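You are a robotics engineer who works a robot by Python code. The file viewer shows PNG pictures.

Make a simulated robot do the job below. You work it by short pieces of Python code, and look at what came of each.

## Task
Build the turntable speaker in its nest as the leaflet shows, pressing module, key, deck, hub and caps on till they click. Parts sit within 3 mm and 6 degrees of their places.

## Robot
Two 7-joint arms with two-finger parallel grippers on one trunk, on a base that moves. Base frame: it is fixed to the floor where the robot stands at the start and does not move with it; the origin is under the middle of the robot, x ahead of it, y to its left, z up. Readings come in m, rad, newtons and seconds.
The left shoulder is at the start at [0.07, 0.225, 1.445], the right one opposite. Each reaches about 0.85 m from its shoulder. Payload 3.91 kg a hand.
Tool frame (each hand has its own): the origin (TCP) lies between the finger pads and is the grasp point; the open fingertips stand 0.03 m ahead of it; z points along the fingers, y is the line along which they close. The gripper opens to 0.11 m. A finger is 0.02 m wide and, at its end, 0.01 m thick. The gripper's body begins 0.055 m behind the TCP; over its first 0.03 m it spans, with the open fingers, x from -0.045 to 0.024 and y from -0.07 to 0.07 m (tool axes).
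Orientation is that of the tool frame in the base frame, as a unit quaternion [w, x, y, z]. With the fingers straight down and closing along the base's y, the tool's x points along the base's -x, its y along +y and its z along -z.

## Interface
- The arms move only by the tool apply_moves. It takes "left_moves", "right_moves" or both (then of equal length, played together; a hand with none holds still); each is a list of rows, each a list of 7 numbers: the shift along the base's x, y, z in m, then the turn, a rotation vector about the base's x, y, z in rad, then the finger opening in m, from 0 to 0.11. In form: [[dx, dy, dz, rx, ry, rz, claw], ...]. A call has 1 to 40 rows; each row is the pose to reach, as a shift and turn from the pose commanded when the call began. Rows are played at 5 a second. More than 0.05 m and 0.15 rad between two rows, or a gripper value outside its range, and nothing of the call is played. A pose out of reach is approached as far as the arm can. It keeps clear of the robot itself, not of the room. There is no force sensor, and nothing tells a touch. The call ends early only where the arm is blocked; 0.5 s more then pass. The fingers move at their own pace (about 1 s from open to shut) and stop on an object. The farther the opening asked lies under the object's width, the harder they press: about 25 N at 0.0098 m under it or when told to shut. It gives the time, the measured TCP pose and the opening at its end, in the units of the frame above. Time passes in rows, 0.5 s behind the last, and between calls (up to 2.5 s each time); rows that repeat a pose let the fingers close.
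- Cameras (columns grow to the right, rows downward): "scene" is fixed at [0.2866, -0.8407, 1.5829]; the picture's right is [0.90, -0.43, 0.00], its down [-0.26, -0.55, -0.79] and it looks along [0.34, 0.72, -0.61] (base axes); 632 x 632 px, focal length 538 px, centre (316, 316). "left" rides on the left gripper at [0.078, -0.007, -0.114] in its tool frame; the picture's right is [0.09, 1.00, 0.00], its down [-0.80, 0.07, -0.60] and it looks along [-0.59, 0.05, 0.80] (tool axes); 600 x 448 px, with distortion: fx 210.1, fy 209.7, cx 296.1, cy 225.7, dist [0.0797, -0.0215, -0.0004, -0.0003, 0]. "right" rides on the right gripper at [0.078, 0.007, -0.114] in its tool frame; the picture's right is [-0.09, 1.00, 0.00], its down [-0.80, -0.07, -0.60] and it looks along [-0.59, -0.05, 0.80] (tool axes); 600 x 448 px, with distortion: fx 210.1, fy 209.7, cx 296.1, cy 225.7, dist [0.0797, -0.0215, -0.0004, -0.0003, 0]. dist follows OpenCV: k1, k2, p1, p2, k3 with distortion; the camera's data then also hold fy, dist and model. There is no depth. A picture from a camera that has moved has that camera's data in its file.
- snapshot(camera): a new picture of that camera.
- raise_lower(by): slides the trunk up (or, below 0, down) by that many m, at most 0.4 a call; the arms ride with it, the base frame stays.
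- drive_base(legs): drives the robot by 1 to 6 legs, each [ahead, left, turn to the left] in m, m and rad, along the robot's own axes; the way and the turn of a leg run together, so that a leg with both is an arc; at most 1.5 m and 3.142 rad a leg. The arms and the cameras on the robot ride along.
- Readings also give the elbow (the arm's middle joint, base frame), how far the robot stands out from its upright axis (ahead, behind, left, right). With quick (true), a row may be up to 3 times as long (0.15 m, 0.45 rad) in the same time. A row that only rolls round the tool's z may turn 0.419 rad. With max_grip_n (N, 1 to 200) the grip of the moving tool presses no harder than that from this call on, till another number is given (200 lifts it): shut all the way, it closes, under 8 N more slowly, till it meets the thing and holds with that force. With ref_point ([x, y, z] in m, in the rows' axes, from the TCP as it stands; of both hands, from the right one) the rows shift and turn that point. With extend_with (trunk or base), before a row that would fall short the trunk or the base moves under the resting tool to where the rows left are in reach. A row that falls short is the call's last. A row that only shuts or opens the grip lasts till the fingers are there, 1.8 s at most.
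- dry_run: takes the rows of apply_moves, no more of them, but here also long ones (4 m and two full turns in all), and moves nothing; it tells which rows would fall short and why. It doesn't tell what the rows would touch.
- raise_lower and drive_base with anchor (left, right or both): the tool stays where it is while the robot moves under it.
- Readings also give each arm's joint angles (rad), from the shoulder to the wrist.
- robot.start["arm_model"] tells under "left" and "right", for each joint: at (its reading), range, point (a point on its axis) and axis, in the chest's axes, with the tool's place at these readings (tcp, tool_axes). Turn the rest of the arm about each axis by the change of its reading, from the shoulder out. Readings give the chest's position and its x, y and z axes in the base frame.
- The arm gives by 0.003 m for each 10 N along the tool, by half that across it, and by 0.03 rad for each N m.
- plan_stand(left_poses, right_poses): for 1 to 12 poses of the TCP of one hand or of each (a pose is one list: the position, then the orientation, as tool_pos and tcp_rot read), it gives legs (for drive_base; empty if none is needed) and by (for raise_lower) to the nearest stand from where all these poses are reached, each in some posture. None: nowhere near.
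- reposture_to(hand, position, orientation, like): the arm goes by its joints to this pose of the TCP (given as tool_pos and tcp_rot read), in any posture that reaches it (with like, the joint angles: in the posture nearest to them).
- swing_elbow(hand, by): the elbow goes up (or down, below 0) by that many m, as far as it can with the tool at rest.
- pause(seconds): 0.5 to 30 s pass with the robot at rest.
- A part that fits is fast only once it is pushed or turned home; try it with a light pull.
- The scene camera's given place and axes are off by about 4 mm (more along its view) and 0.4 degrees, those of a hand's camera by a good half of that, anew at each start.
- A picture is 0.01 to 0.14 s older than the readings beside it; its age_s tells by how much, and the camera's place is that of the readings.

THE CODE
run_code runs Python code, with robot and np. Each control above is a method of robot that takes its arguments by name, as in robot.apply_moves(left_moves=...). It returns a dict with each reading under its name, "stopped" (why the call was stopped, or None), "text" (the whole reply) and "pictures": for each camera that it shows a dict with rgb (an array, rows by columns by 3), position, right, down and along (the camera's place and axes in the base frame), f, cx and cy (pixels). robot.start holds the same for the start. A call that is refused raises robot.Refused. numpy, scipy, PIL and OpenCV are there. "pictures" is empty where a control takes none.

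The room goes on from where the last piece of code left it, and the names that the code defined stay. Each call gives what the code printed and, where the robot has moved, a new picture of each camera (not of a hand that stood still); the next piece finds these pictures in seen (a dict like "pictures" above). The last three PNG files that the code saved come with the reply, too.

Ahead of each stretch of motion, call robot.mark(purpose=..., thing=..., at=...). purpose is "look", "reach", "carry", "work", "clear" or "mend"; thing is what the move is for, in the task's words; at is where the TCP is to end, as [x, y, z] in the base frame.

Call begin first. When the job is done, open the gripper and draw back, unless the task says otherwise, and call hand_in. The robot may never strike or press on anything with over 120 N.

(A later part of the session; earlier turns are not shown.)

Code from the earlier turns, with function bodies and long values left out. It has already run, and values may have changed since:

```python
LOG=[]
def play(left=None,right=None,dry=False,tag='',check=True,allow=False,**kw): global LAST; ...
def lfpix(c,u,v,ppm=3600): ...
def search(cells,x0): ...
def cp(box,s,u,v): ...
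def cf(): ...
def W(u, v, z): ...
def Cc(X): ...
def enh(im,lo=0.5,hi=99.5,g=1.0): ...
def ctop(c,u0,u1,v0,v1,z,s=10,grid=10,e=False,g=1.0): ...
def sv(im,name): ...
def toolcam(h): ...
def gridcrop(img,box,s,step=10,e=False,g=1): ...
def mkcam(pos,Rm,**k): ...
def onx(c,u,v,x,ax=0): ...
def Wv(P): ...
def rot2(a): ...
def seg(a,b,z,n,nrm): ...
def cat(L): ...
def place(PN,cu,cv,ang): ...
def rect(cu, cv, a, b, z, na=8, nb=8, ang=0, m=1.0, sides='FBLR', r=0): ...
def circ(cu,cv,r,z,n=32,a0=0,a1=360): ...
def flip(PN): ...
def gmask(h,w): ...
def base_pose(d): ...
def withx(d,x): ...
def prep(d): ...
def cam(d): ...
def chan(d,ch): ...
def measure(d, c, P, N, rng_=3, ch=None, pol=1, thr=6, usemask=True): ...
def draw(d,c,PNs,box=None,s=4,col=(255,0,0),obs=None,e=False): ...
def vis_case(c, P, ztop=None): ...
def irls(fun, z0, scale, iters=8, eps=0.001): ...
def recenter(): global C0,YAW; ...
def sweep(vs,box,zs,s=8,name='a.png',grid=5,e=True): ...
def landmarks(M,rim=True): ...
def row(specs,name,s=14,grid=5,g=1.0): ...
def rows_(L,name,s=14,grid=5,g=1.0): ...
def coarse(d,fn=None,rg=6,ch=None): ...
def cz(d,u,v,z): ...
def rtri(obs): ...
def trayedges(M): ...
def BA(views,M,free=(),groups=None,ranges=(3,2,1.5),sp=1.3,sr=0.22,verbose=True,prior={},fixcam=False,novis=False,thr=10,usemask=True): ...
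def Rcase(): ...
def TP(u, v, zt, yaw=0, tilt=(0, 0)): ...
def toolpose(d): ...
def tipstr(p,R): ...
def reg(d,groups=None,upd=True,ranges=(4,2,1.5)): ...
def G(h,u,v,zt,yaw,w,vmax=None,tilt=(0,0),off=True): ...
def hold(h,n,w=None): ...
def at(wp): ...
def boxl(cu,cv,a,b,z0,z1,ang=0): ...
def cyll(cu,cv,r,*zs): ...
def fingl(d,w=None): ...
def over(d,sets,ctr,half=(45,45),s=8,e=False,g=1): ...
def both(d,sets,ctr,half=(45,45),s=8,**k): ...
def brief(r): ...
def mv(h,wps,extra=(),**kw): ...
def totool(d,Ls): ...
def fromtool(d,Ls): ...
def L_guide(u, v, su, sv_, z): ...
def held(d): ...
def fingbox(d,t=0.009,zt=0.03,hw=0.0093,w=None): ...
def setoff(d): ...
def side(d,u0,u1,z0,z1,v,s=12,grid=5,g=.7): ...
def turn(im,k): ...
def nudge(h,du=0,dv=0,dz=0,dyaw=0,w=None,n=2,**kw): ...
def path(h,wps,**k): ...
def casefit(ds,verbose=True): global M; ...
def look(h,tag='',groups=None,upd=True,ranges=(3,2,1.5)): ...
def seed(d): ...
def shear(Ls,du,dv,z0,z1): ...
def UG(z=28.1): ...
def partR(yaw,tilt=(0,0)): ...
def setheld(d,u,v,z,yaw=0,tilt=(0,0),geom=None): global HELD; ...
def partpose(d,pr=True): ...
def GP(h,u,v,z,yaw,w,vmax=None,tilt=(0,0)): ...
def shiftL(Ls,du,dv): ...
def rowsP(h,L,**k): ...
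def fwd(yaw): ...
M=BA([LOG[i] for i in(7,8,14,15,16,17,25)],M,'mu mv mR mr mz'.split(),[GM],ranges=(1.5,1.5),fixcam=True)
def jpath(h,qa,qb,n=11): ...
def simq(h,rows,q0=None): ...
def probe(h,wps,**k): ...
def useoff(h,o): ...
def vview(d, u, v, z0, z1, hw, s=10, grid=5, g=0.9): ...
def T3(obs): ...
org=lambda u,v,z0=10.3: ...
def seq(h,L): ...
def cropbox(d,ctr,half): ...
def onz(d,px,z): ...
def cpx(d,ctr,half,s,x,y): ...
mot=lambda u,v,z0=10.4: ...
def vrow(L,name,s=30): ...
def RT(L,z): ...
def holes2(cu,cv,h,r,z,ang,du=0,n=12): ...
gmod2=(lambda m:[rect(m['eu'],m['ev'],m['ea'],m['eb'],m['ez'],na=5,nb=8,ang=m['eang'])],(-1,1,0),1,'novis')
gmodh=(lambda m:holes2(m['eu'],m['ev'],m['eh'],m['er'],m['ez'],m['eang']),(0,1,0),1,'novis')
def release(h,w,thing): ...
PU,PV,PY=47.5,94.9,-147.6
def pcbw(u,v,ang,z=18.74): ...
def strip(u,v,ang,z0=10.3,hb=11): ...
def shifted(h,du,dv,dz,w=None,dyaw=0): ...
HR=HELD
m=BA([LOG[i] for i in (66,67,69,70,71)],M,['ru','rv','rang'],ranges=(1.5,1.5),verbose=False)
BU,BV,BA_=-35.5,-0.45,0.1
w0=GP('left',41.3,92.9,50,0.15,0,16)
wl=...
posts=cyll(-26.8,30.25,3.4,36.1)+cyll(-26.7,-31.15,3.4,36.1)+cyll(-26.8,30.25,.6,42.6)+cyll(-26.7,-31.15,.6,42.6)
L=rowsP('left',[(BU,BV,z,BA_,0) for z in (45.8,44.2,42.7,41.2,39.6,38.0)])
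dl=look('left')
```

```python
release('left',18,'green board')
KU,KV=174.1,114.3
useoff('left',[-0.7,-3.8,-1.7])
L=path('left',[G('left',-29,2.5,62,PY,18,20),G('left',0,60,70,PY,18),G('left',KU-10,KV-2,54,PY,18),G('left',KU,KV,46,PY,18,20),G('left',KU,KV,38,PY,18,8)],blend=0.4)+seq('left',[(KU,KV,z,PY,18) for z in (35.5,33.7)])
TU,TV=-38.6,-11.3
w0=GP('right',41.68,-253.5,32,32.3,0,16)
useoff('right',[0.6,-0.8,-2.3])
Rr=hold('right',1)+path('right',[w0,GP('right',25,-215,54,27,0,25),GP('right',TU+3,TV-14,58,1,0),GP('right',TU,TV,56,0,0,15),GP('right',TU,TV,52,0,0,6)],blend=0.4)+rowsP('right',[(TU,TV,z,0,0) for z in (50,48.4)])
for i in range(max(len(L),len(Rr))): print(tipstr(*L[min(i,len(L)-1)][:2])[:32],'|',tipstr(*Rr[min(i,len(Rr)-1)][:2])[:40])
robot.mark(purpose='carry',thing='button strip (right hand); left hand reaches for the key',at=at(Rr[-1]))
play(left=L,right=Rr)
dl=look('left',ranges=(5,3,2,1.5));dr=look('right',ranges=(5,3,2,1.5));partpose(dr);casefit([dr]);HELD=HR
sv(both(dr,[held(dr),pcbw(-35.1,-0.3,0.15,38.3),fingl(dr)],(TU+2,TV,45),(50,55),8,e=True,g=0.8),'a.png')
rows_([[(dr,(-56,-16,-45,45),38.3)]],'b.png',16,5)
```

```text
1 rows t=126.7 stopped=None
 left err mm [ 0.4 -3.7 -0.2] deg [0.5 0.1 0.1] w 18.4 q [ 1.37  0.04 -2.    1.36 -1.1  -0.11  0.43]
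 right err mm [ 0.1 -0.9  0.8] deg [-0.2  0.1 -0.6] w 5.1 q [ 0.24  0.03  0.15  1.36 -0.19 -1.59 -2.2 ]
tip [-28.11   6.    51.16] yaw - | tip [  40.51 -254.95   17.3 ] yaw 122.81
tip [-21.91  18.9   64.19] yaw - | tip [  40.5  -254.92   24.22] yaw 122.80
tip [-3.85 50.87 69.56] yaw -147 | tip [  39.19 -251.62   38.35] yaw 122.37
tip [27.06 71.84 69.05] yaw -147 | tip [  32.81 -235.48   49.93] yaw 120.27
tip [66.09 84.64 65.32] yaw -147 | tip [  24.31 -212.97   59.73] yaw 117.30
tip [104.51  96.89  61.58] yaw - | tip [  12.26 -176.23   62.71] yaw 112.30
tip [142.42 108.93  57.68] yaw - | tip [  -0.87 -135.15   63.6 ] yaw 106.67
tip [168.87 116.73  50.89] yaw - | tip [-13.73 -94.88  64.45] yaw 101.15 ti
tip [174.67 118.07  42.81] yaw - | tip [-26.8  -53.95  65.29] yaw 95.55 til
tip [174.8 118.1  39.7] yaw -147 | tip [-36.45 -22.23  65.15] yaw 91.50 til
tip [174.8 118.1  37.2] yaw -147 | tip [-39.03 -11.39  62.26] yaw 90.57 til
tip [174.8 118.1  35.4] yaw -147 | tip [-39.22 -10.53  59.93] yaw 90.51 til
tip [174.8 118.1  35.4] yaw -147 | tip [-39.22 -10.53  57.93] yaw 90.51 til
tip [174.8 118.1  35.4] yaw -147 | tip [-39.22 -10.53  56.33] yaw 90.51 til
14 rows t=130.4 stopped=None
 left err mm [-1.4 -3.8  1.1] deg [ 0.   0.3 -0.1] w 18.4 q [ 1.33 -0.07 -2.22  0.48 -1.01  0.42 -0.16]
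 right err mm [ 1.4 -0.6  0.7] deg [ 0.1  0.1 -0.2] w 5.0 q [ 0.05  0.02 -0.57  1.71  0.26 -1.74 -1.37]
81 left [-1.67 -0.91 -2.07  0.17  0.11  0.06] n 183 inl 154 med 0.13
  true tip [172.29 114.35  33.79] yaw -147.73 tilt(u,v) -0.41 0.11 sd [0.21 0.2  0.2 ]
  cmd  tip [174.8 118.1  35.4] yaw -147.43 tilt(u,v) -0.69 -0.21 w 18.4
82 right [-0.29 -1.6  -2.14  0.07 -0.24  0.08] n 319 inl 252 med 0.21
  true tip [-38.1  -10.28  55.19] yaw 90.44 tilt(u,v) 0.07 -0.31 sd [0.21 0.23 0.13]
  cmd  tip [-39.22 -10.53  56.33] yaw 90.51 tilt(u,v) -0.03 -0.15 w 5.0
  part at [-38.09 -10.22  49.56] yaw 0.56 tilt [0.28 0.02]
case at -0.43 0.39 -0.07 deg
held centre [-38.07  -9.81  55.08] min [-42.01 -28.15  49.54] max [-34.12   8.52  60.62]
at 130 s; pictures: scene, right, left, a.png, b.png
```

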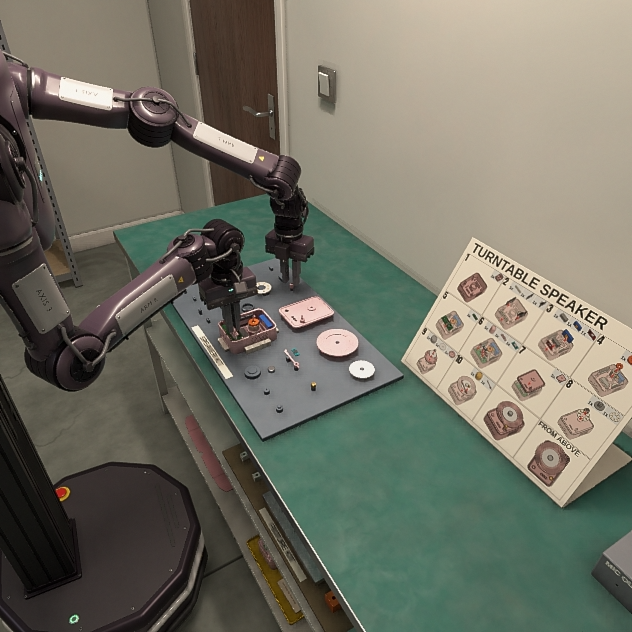

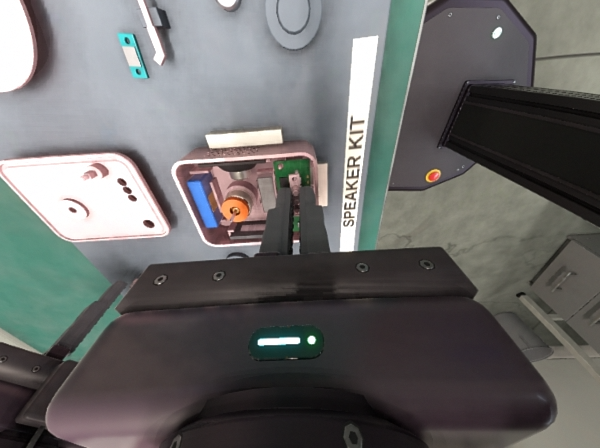

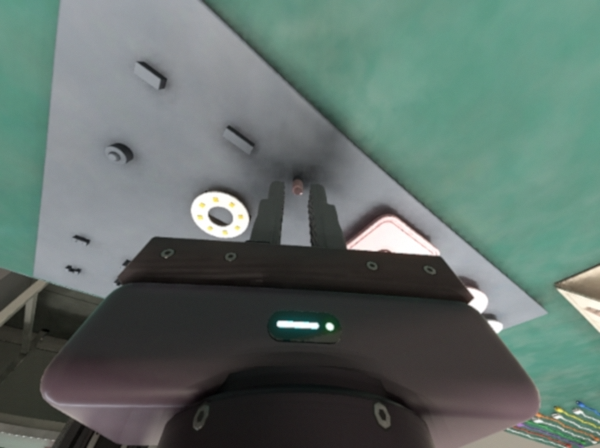

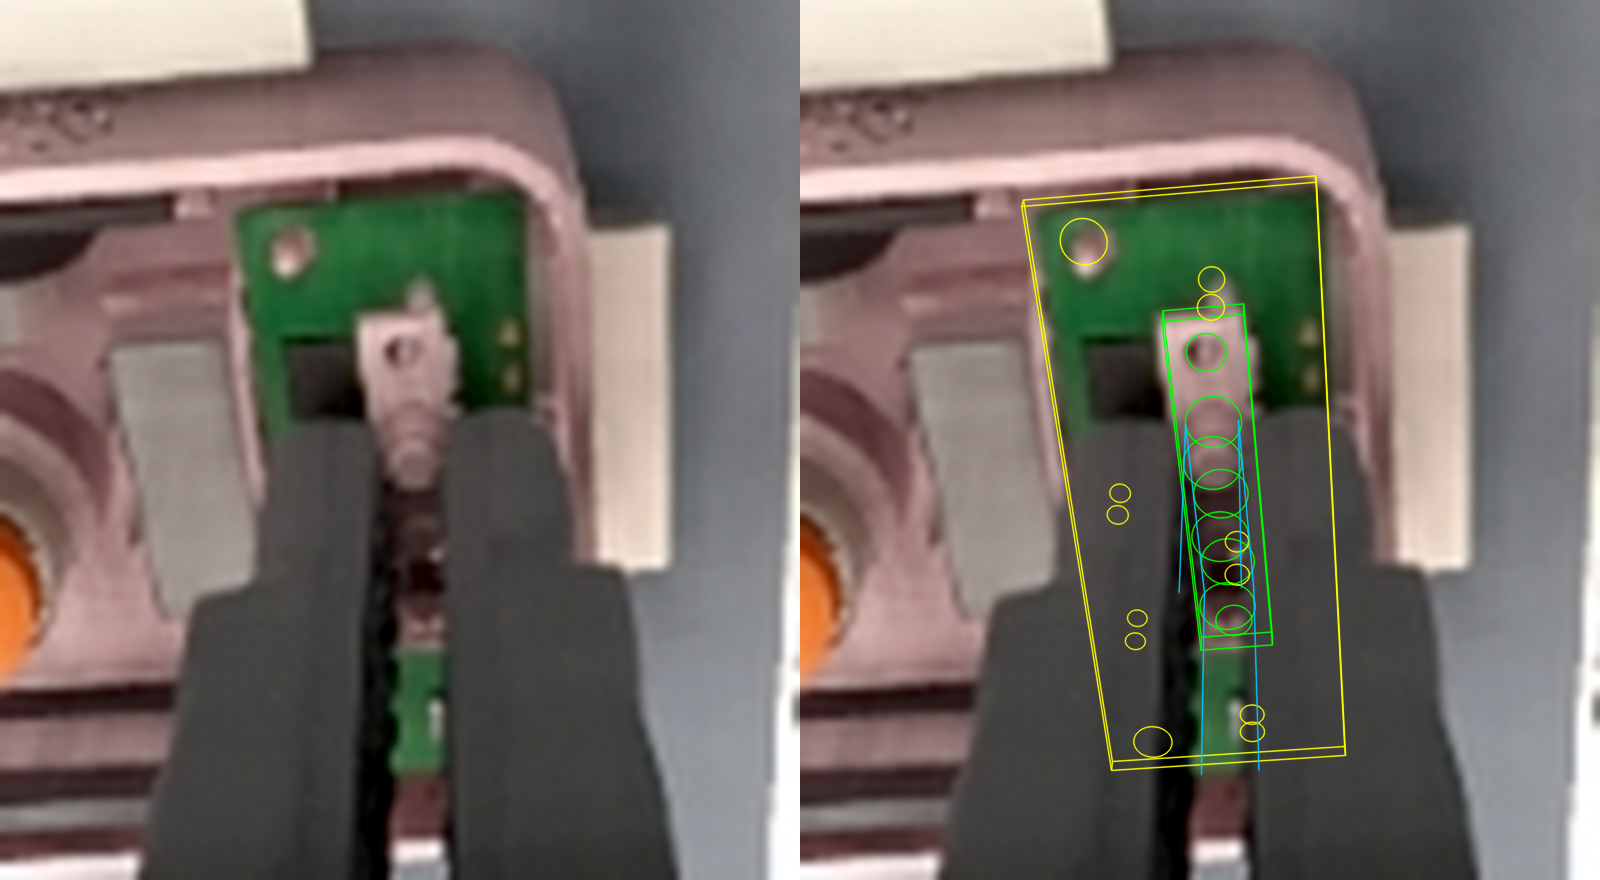

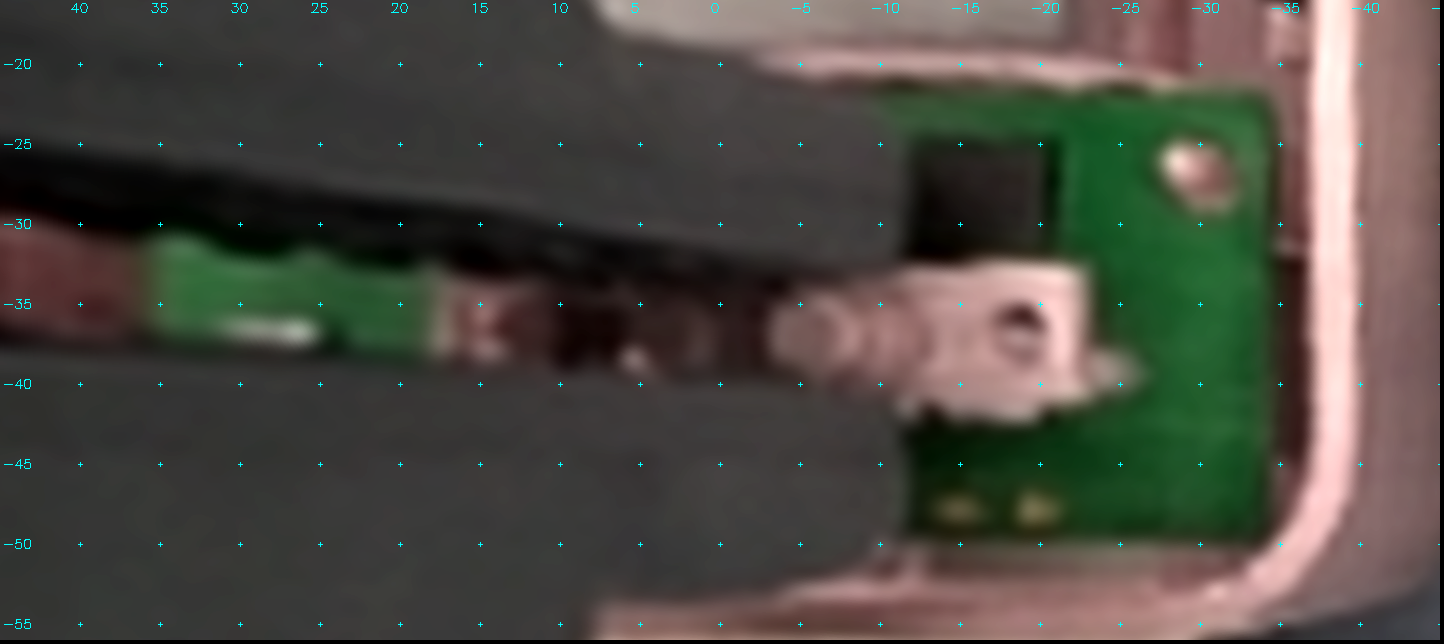

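```python
M.update(pu=-35.8,pv=0.6,pang=0.1,pz=38.3)
gpc=(lambda m:[rect(m['pu'],m['pv'],m['pa'],m['pb'],m['pz'],na=14,nb=30,ang=m['pang'])],(-1,1,0),1,'novis')
mp=BA([dr],M,['pu','pv','pang'],[gpc],ranges=(2,1.5,1.2),fixcam=True,thr=6)
X,a,t=partpose(dr)
print(np.round(dr['x'],2),dr['sd'])
sv(over(dr,[boxl(M['ru'],M['rv'],55.37,42.5,45.95,45.95)+boxl(M['ru'],M['rv'],52.7,39.84,45.95,45.95),pcbw(mp['pu'],mp['pv'],mp['pang'],38.3),mot(16.1,3.15,15)+org(16.3,3.1,40),held(dr)],(-5,0,40),(95,80),8),'a.png')
rows_([[(dr,(-48,-28,-35,-12),X[2]+2.5),(dr,(-48,-28,-35,-12),38.3)]],'b.png',32,1)
```

```text
82 right  n 31 inl 25 med 0.14
pu=-35.91(0.36) pv=0.39(0.13) pang=-0.47(0.79)
  part at [-38.07  -9.81  49.59] yaw 0.49 tilt [0.15 0.03]
[-0.42 -0.86 -1.94 -0.06 -0.25  0.01] [0.27105634 0.25355329 0.16171374 0.0733548  0.0647255  0.03207923]
held centre [-38.07  -9.81  55.08] min [-42.01 -28.15  49.54] max [-34.12   8.52  60.62]
at 130 s; pictures: a.png, b.png
```

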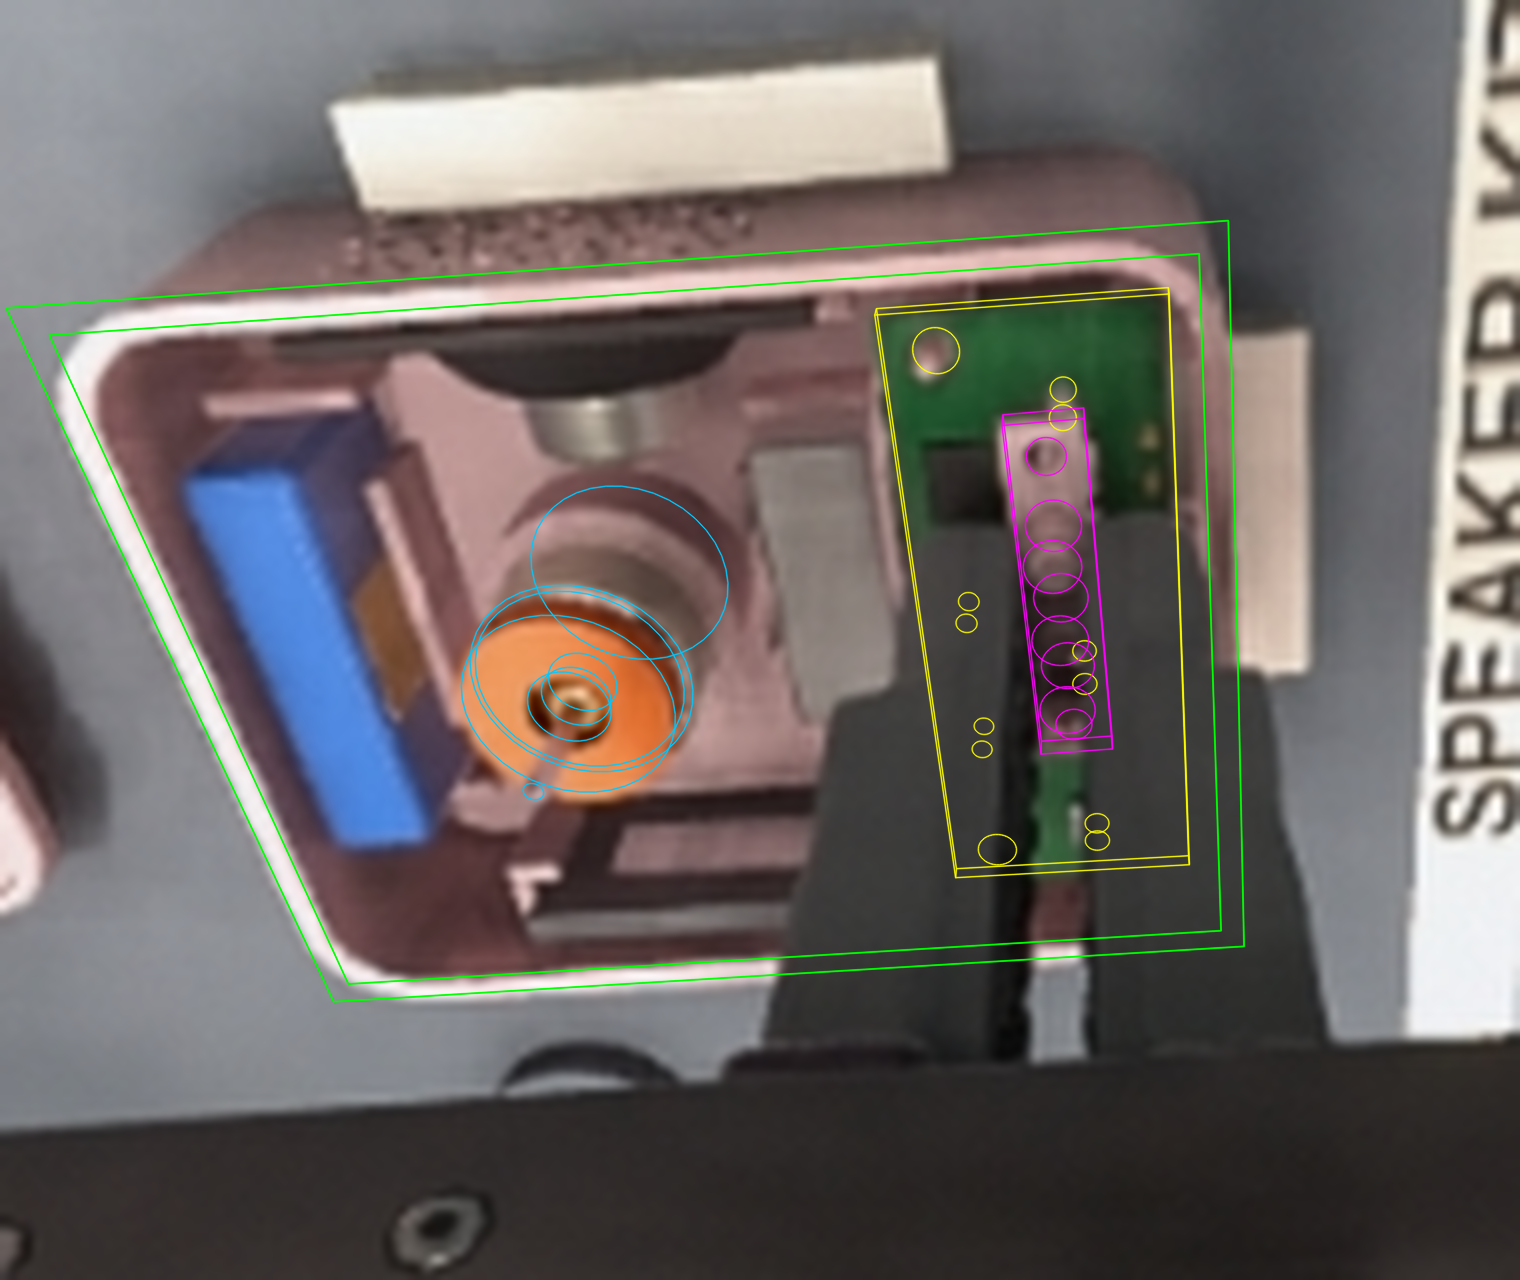

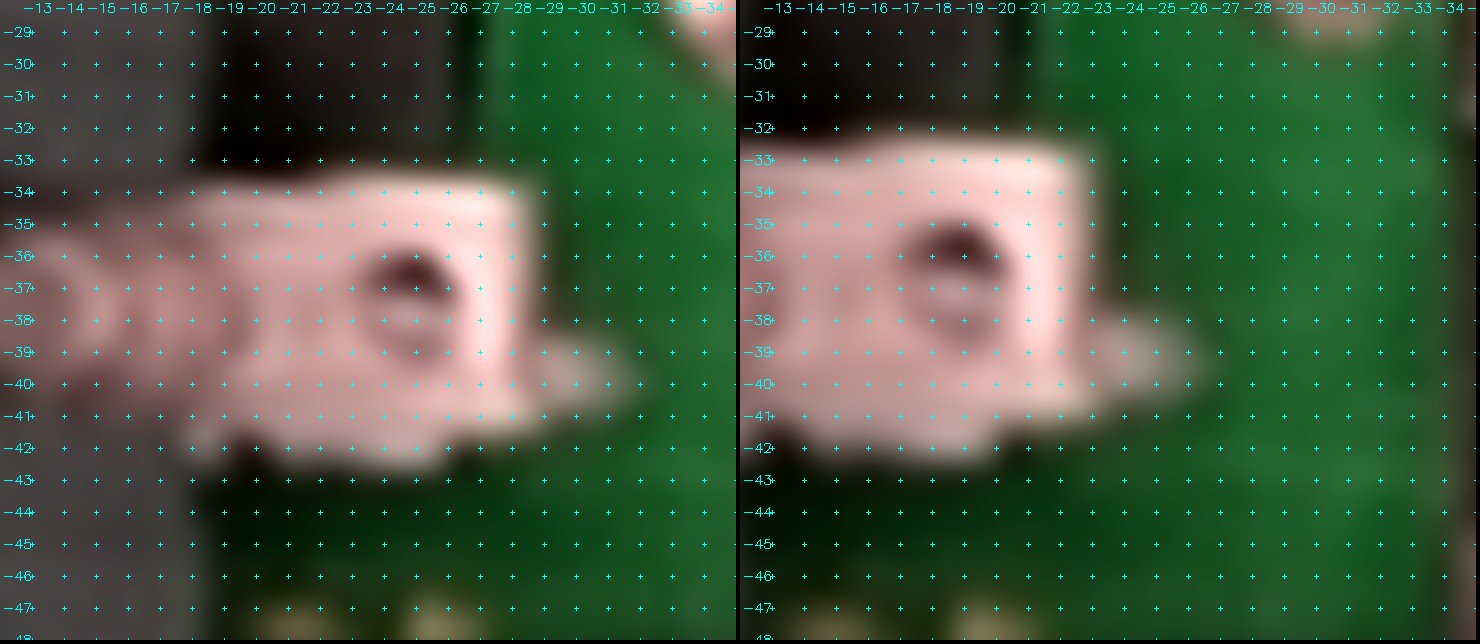

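```python
key=lambda u,v,z0=17.5,r=4: cyll(u,v,r,z0,z0+11.3)+cyll(u,v,r-.8,z0+12.1)
sv(np.vstack([both(dl,[key(KU,KV),fingl(dl)],(KU,KV,28),(30,22),13,e=True,g=0.8),both(LOG[51],[key(KU,KV)],(KU,KV,22),(30,22),13)]),'a.png')
vrow([[(i,KU,KV,8,36,8) for i in (51,49,44,68,81)]],'b.png',20)
```

```text
51 right dir [-0.99 -0.12] slope 0.82
49 right dir [-0.99 -0.12] slope 0.87
44 right dir [-0.61 -0.79] slope 0.56
68 right dir [-0.89 -0.45] slope 1.31
81 right dir [-0.63  0.78] slope 2.04
at 130 s; pictures: a.png, b.png
```

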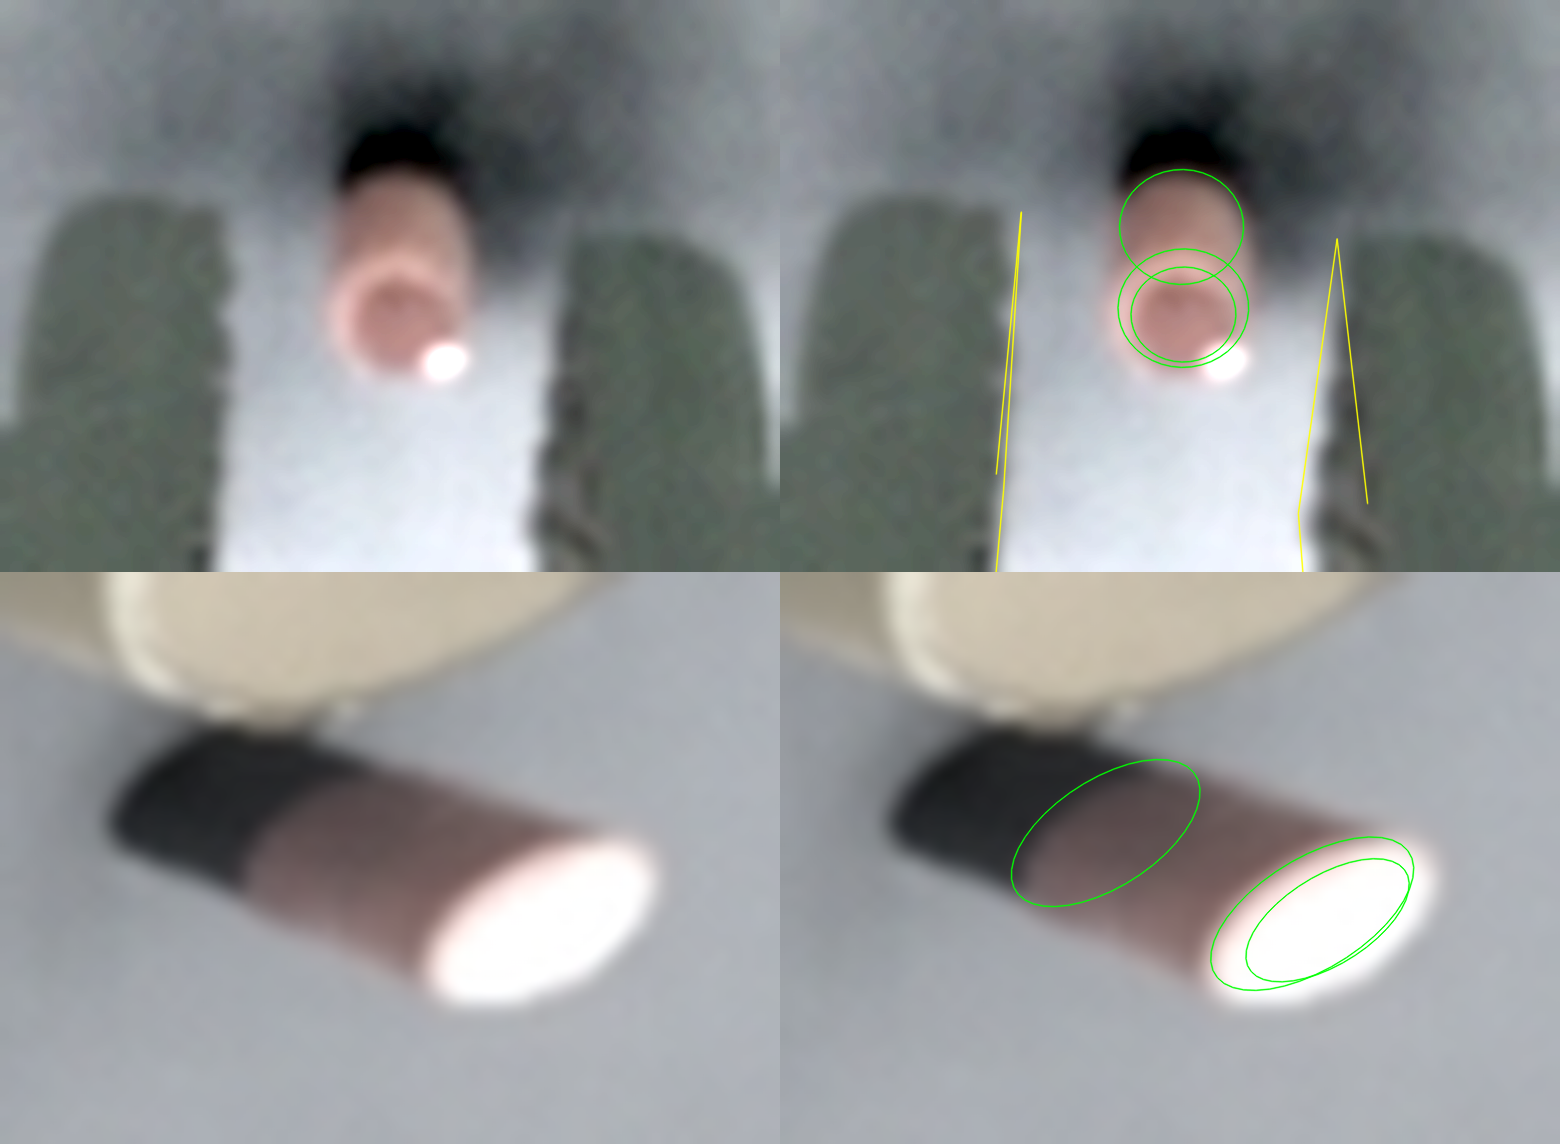

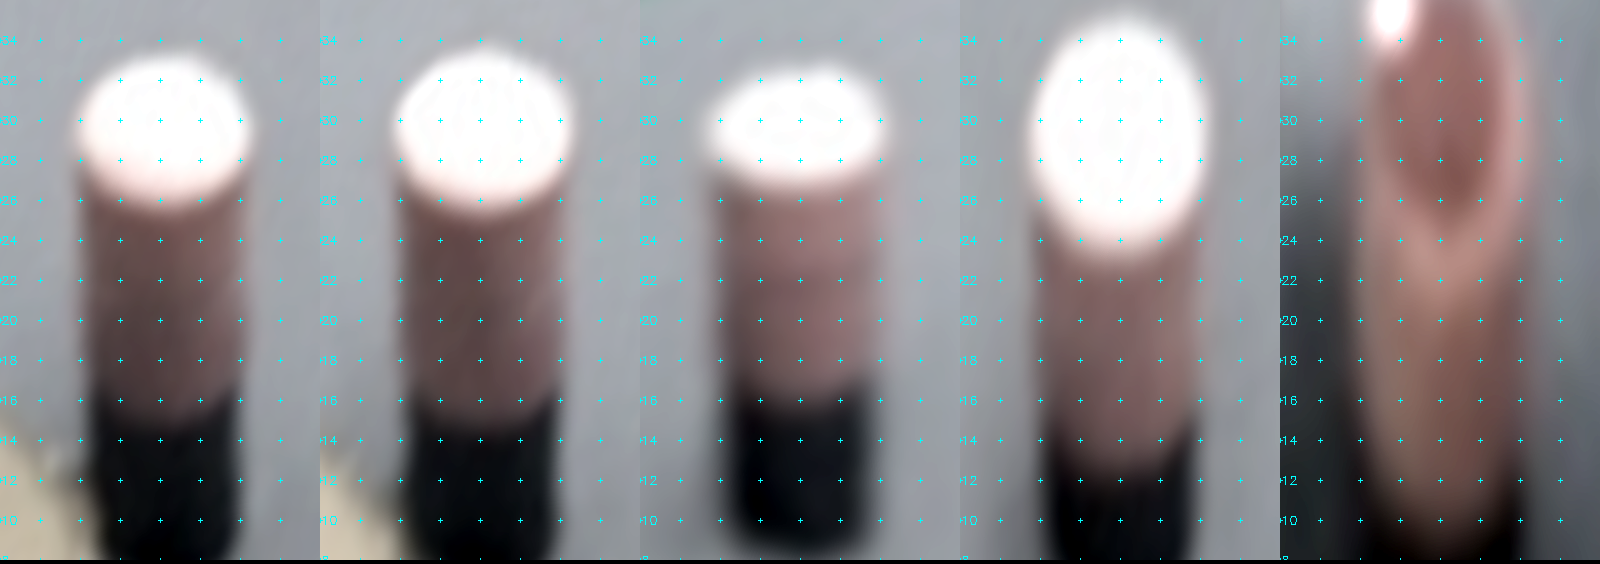

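```python
setoff(dr)
TU,TV=-39.5,-10.6
Rr=rowsP('right',[(TU,TV,z,0.1,0) for z in (48.4,47.3,46.2)])
L=seq('left',[(KU,KV,z,PY,w) for z,w in ((30.5,18),(28,14),(26.3,14),(24.8,14),(24.8,0))])
robot.mark(purpose='reach',thing='key (left hand); right hand lines up the button strip',at=at(L[-1]))
play(left=L,right=Rr,max_grip_n=20)
dl=look('left');
M.update(rv=0.3,ru=-0.4,rang=0.05)
dr=look('right');X,a,t=partpose(dr);casefit([dr]);mp=BA([dr],M,['pu','pv','pang'],[gpc],ranges=(2,1.5,1.2),fixcam=True,thr=6)
key=lambda u,v,z0=17.9,r=4.15: cyll(u,v,r,z0,z0+11.3)+cyll(u,v,r-.8,z0+12)
sv(np.vstack([both(dl,[key(KU,KV),fingl(dl)],(KU,KV,28),(30,22),13,e=True,g=0.8),both(dr,[held(dr),pcbw(-35.9,0.4,0,38.3)],(TU,TV-10,47),(30,25),13,e=True,g=0.8)]),'a.png')
```

```text
right off [ 1.14  0.68 -1.11] [-0.01 -0.15 -0.14]
5 rows t=132.4 stopped=None
 left err mm [-0.  -3.7 -0.2] deg [ 0.1  0.2 -0.2] w 7.3 q [ 1.3  -0.11 -2.28  0.39 -1.    0.47 -0.16]
 right err mm [ 3.  -2.1  0.3] deg [ 0.2  0.  -0.4] w 5.0 q [ 0.05  0.02 -0.57  1.7   0.26 -1.73 -1.36]
83 left [-2.21 -0.7  -1.51  0.1   0.15 -0.05] n 168 inl 135 med 0.18
  true tip [174.22 114.4   24.83] yaw -147.71 tilt(u,v) -0.06 -0.18 sd [0.19 0.2  0.2 ]
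  cmd  tip [176.61 118.05  26.41] yaw -147.30 tilt(u,v) -0.28 -0.32 w 7.3
84 right [ 1.26  0.04 -2.73  0.03 -0.23  0.03] n 311 inl 293 med 0.13
  true tip [-39.08 -11.26  50.73] yaw 89.90 tilt(u,v) -0.05 -0.23 sd [0.2  0.2  0.13]
  cmd  tip [-40.65 -11.31  52.94] yaw 90.12 tilt(u,v) -0.18 -0.18 w 5.0
  part at [-39.08 -11.21  45.1 ] yaw 0.01 tilt [0.16 0.1 ]
case at -0.41 0.42 0.01 deg
84 right  n 30 inl 25 med 0.07
pu=-35.91(0.34) pv=0.37(0.13) pang=-0.33(0.76)
held centre [-39.08 -11.14  50.61] min [-42.87 -29.45  45.07] max [-35.28   7.16  56.15]
at 132 s; pictures: scene, right, left, a.png
```

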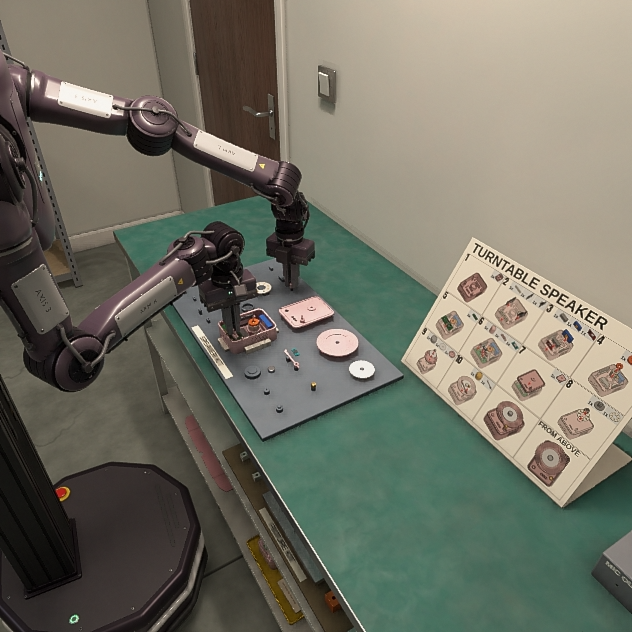

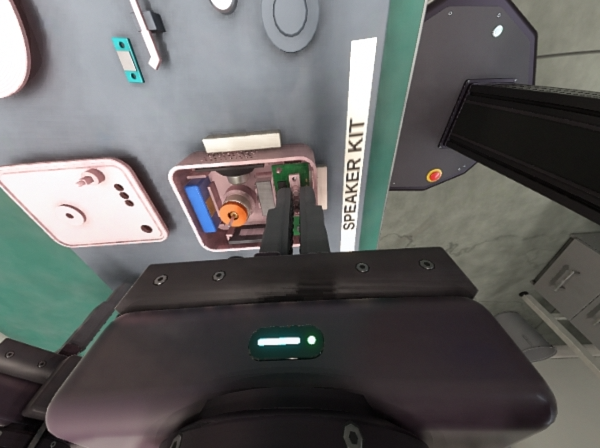

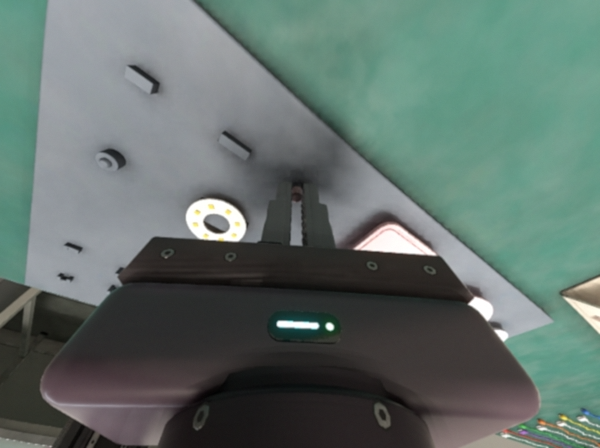

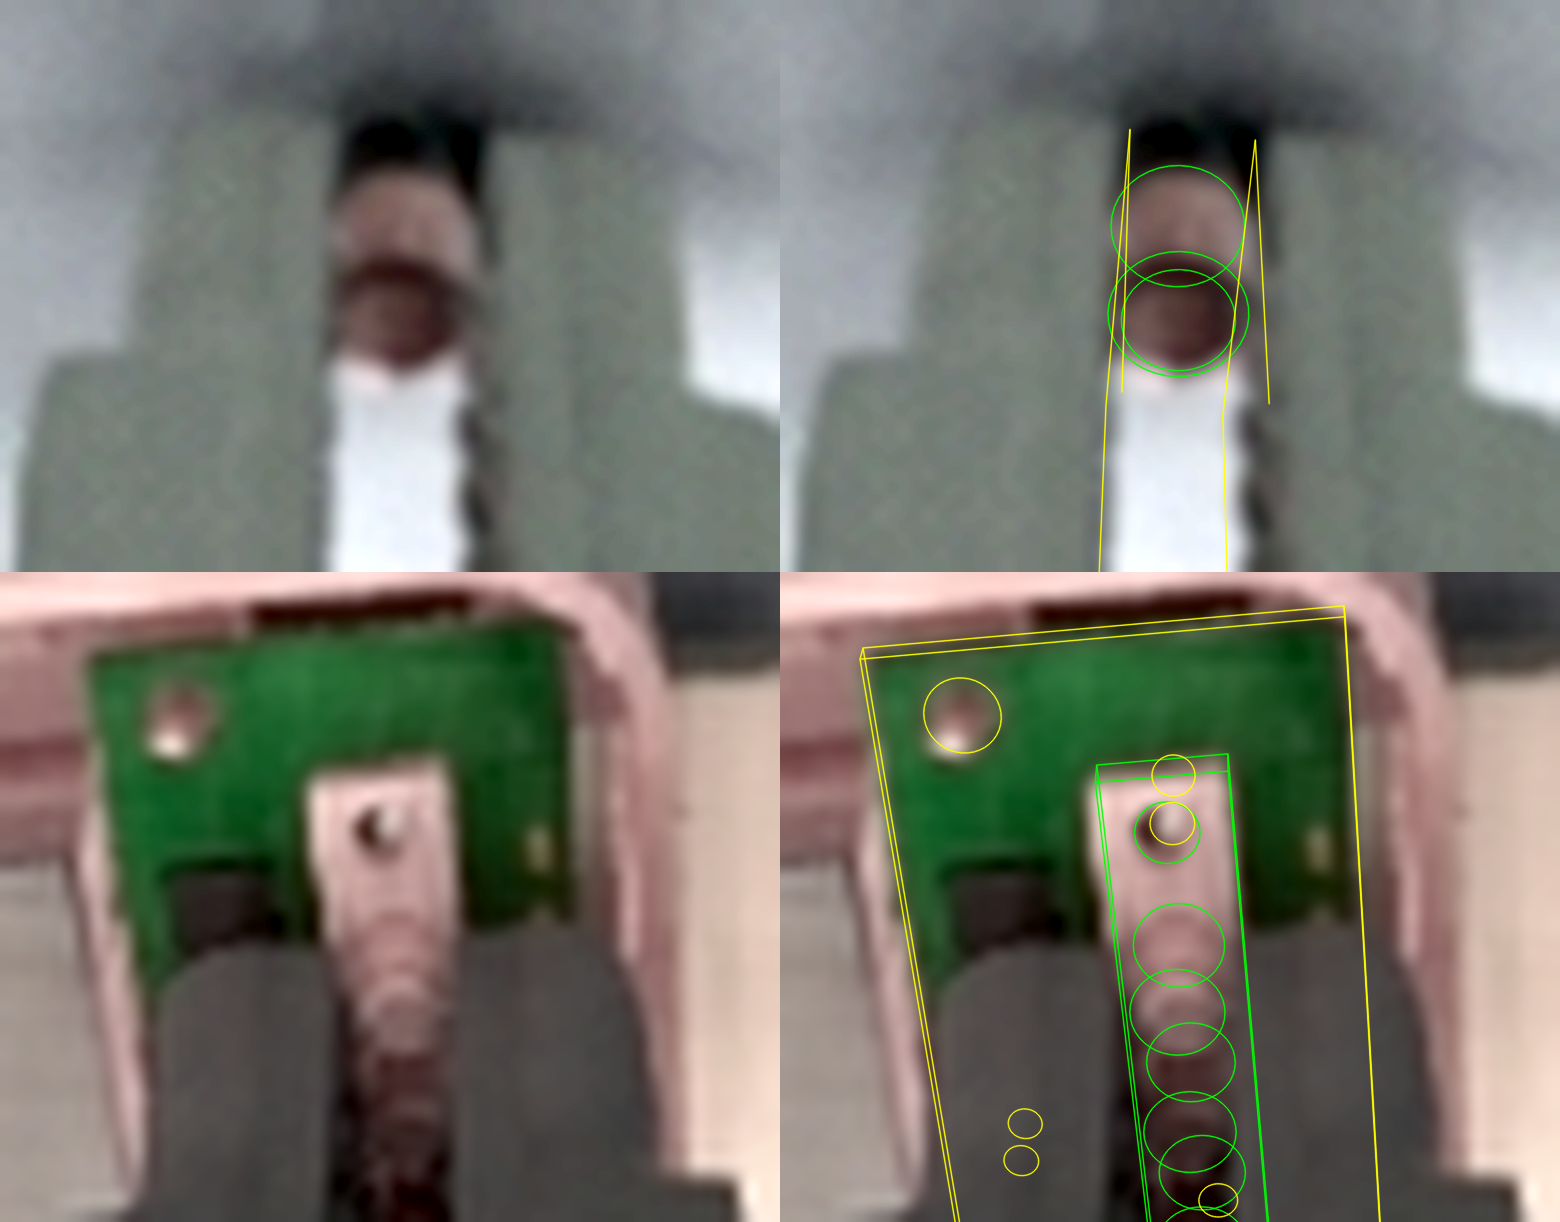

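```python
setheld(dl,174.1,114.3,17.9,0,geom=key(174.1,114.3));HL=HELD;HELD=HR
useoff('right',[1.4,0.25,-2.0])
Rr=rowsP('right',[(TU,TV,z,0.05,0) for z in (43.9,42.5,41.1)])
robot.mark(purpose='carry',thing='button strip',at=at(Rr[-1]))
play(right=Rr)
dr=look('right');X,a,t=partpose(dr);casefit([dr]);mp=BA([dr],M,['pu','pv','pang'],[gpc],ranges=(2,1.5,1.2),fixcam=True,thr=6)
sv(both(dr,[held(dr),pcbw(-35.9,0.4,0,38.3)],(TU,TV,43),(32,48),12,e=True,g=0.8),'a.png')
```

```text
3 rows t=133.3 stopped=None
 left err mm [-0.  -3.7 -0.2] deg [-0.1  0.2 -0.2] w 7.3 q [ 1.3  -0.11 -2.28  0.39 -1.    0.47 -0.16]
 right err mm [ 1.7 -0.4  1.2] deg [ 0.3  0.2 -0.4] w 5.0 q [ 0.04  0.02 -0.57  1.7   0.26 -1.72 -1.36]
85 right [ 0.34 -0.84 -2.65  0.04 -0.17  0.09] n 299 inl 284 med 0.14
  true tip [-39.81 -10.03  46.93] yaw 89.92 tilt(u,v) -0.04 -0.23 sd [0.19 0.19 0.12]
  cmd  tip [-40.92 -10.88  48.73] yaw 90.16 tilt(u,v) -0.34 -0.29 w 5.0
  part at [-39.81  -9.98  41.3 ] yaw 0.03 tilt [0.17 0.1 ]
case at -0.36 0.42 -0.02 deg
85 right  n 33 inl 25 med 0.11
pu=-35.76(0.28) pv=0.61(0.13) pang=-0.35(0.68)
held centre [-39.78  -9.91  46.82] min [-43.58 -28.22  41.27] max [-35.99   8.39  52.36]
at 133 s; pictures: scene, right, a.png
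```

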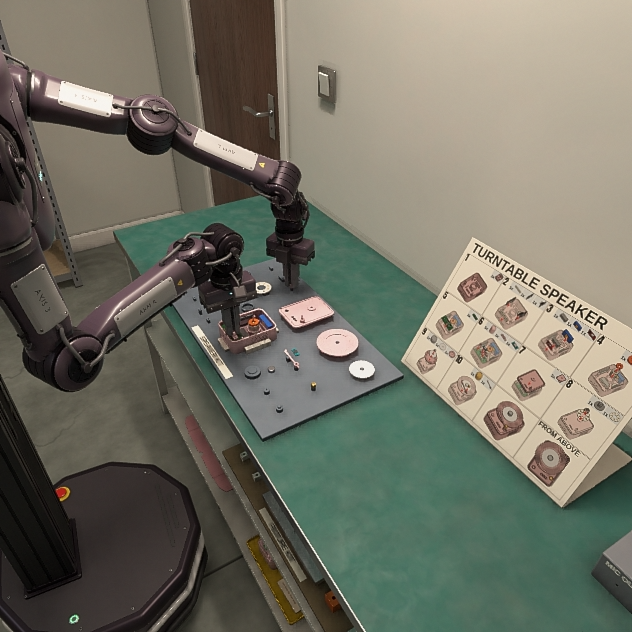

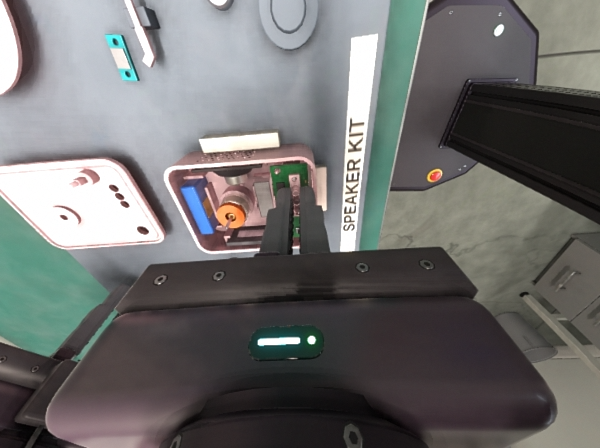

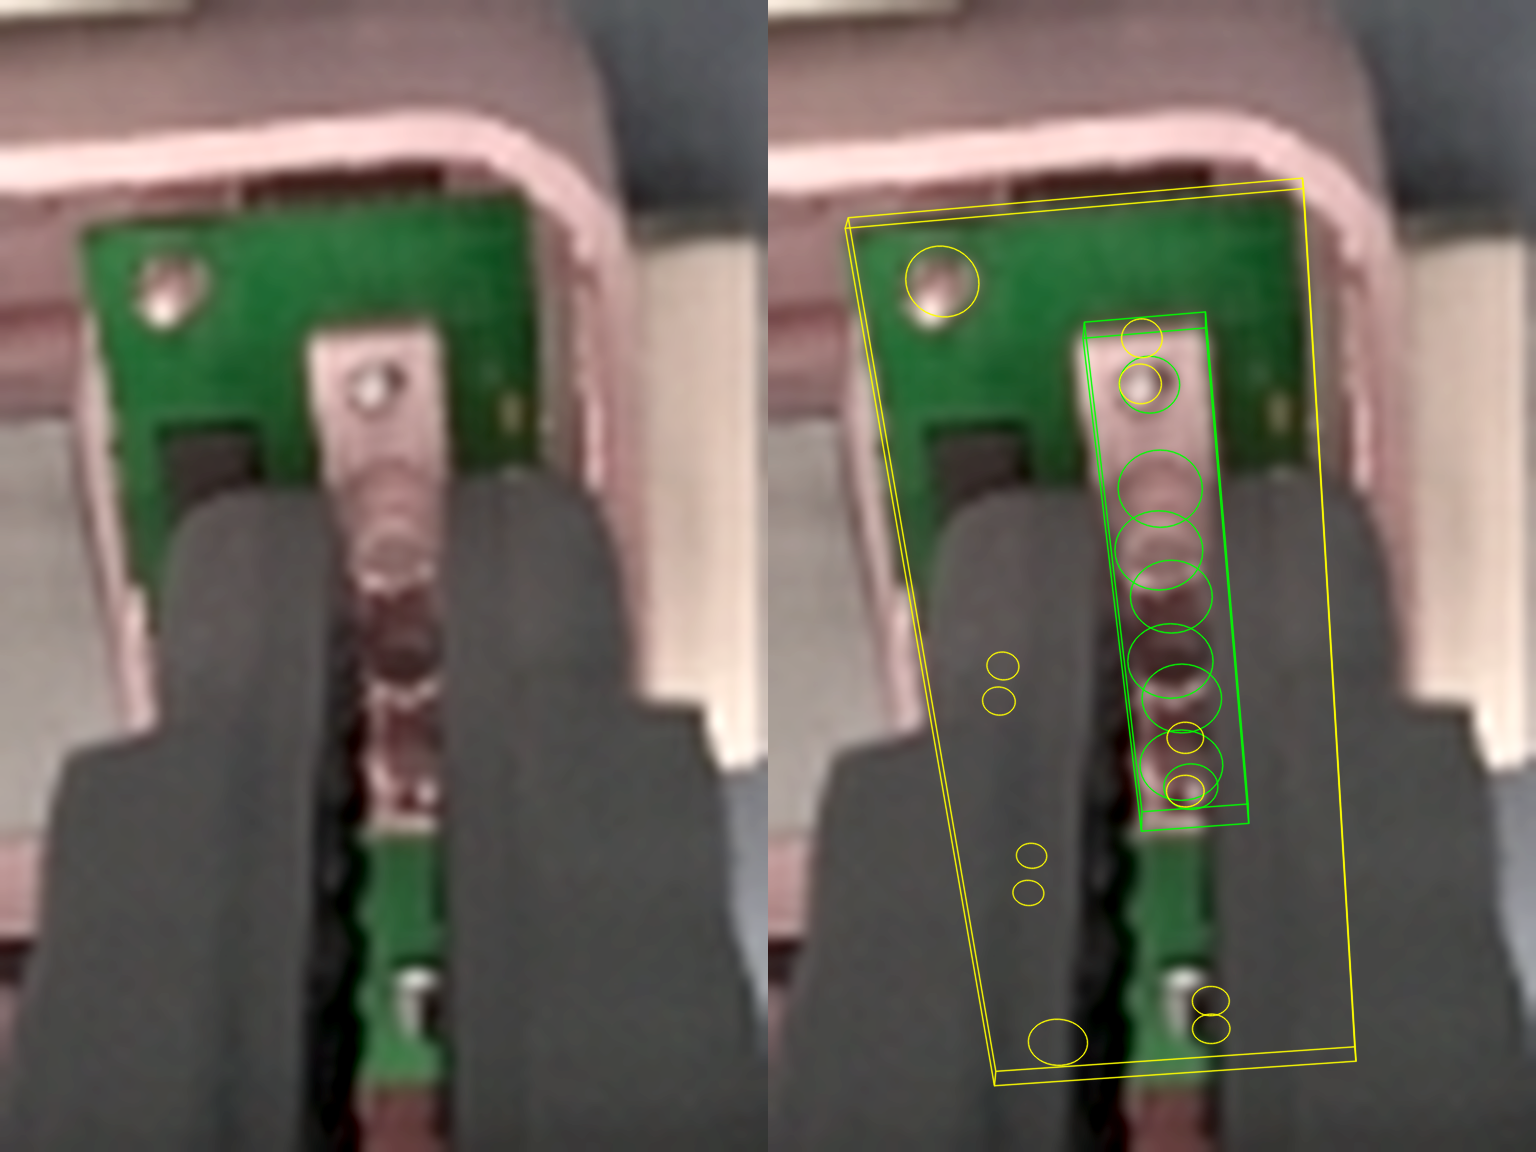

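```python
release('right',9,'button strip')
EU,EV,EY=68.2,-101.94,173.8
w0=G('right',-39.8,-10,62,90,9,14)
useoff('right',[1.0,0.0,-2.2])
Rr=path('right',[w0,G('right',-25,-35,66,104,14),G('right',EU-8,EV+5,48,168,30),G('right',EU,EV,36,EY,30,20),G('right',EU,EV,23,EY,30,10)],blend=0.4,w=0.14)+seq('right',[(EU,EV,z,EY,30) for z in (20.5,18.7)])
for r in Rr: print(tipstr(*r[:2])[:40],round(r[2]*1000))
robot.mark(purpose='reach',thing='module',at=at(Rr[-1]))
play(right=Rr)
dr=look('right')
def modw(u,v,ang,z0=10.3):
    L=boxl(u,v,4.9,11.2,z0,z0+2.7,ang)+boxl(u,v,3.7,4.7,z0+4,z0+4,ang)
    for s in(-1,1):
        c=np.array([0,s*7.92])@rot2(ang).T+[u,v];L+=cyll(c[0],c[1],1.57,z0+2.7)
    return L
me=BA([dr],M,['eu','ev','eang'],[gmod2,gmodh],ranges=(1.5,1.5),fixcam=True)
sv(both(dr,[modw(me['eu'],me['ev'],me['eang']),fingl(dr)],(66,-101.5,14),(40,30),10,e=True,g=0.8),'a.png')
```

```text
1 rows t=134.7 stopped=None
 left err mm [-0.1 -3.7 -0.3] deg [-0.1  0.2 -0.2] w 7.3 q [ 1.3  -0.11 -2.28  0.39 -1.    0.47 -0.16]
 right err mm [1.8 0.4 0.5] deg [-0.4  0.2 -0.3] w 12.0 q [ 0.05  0.03 -0.59  1.69  0.27 -1.72 -1.35]
tip [-40.83 -11.    55.16] yaw 90.27 til 9
tip [-37.46 -16.43  64.26] yaw 93.47 til 10
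tip [-29.18 -29.49  67.06] yaw 101.18 ti 13
tip [-19.38 -39.73  66.76] yaw 109.20 ti 15
tip [ -8.72 -47.56  64.55] yaw 117.22 ti 17
tip [  1.96 -55.32  62.29] yaw 125.24 ti 19
tip [ 12.63 -63.09  60.04] yaw 133.26 ti 21
tip [ 23.31 -70.85  57.78] yaw 141.28 ti 23
tip [ 33.78 -78.46  55.57] yaw 149.14 ti 25
tip [ 44.46 -86.22  53.31] yaw 157.17 ti 27
tip [ 55.12 -93.94  50.57] yaw 165.17 ti 29
tip [  64.66 -100.34   40.88] yaw 172.20 30
tip [  67.18 -101.92   29.92] yaw 174.02 30
tip [  67.2  -101.94   25.2 ] yaw 174.04 30
tip [  67.2  -101.94   22.7 ] yaw 174.04 30
tip [  67.2  -101.94   20.9 ] yaw 174.04 30
16 rows t=138.3 stopped=None
 left err mm [ 0.1 -3.8 -0.3] deg [-0.1  0.2 -0.2] w 7.3 q [ 1.3  -0.11 -2.27  0.39 -1.    0.47 -0.16]
 right err mm [ 0.3 -2.   0.8] deg [-0.4 -0.1 -0.5] w 29.8 q [ 0.32 -0.04 -0.14  1.26 -0.48 -1.58 -2.5 ]
86 right [ 0.34 -0.4  -2.42  0.25 -0.13 -0.03] n 175 inl 172 med 0.10
  true tip [  66.93 -101.9    18.98] yaw 173.50 tilt(u,v) -0.46 -0.21 sd [0.12 0.1  0.07]
  cmd  tip [  67.2  -101.94   20.9 ] yaw 174.04 tilt(u,v) -0.31 -0.06 w 29.8
86 right  n 28 inl 26 med 0.15
eu=64.35(0.20) ev=-101.26(0.14) eang=-5.77(1.30)
at 138 s; pictures: scene, right, a.png
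```

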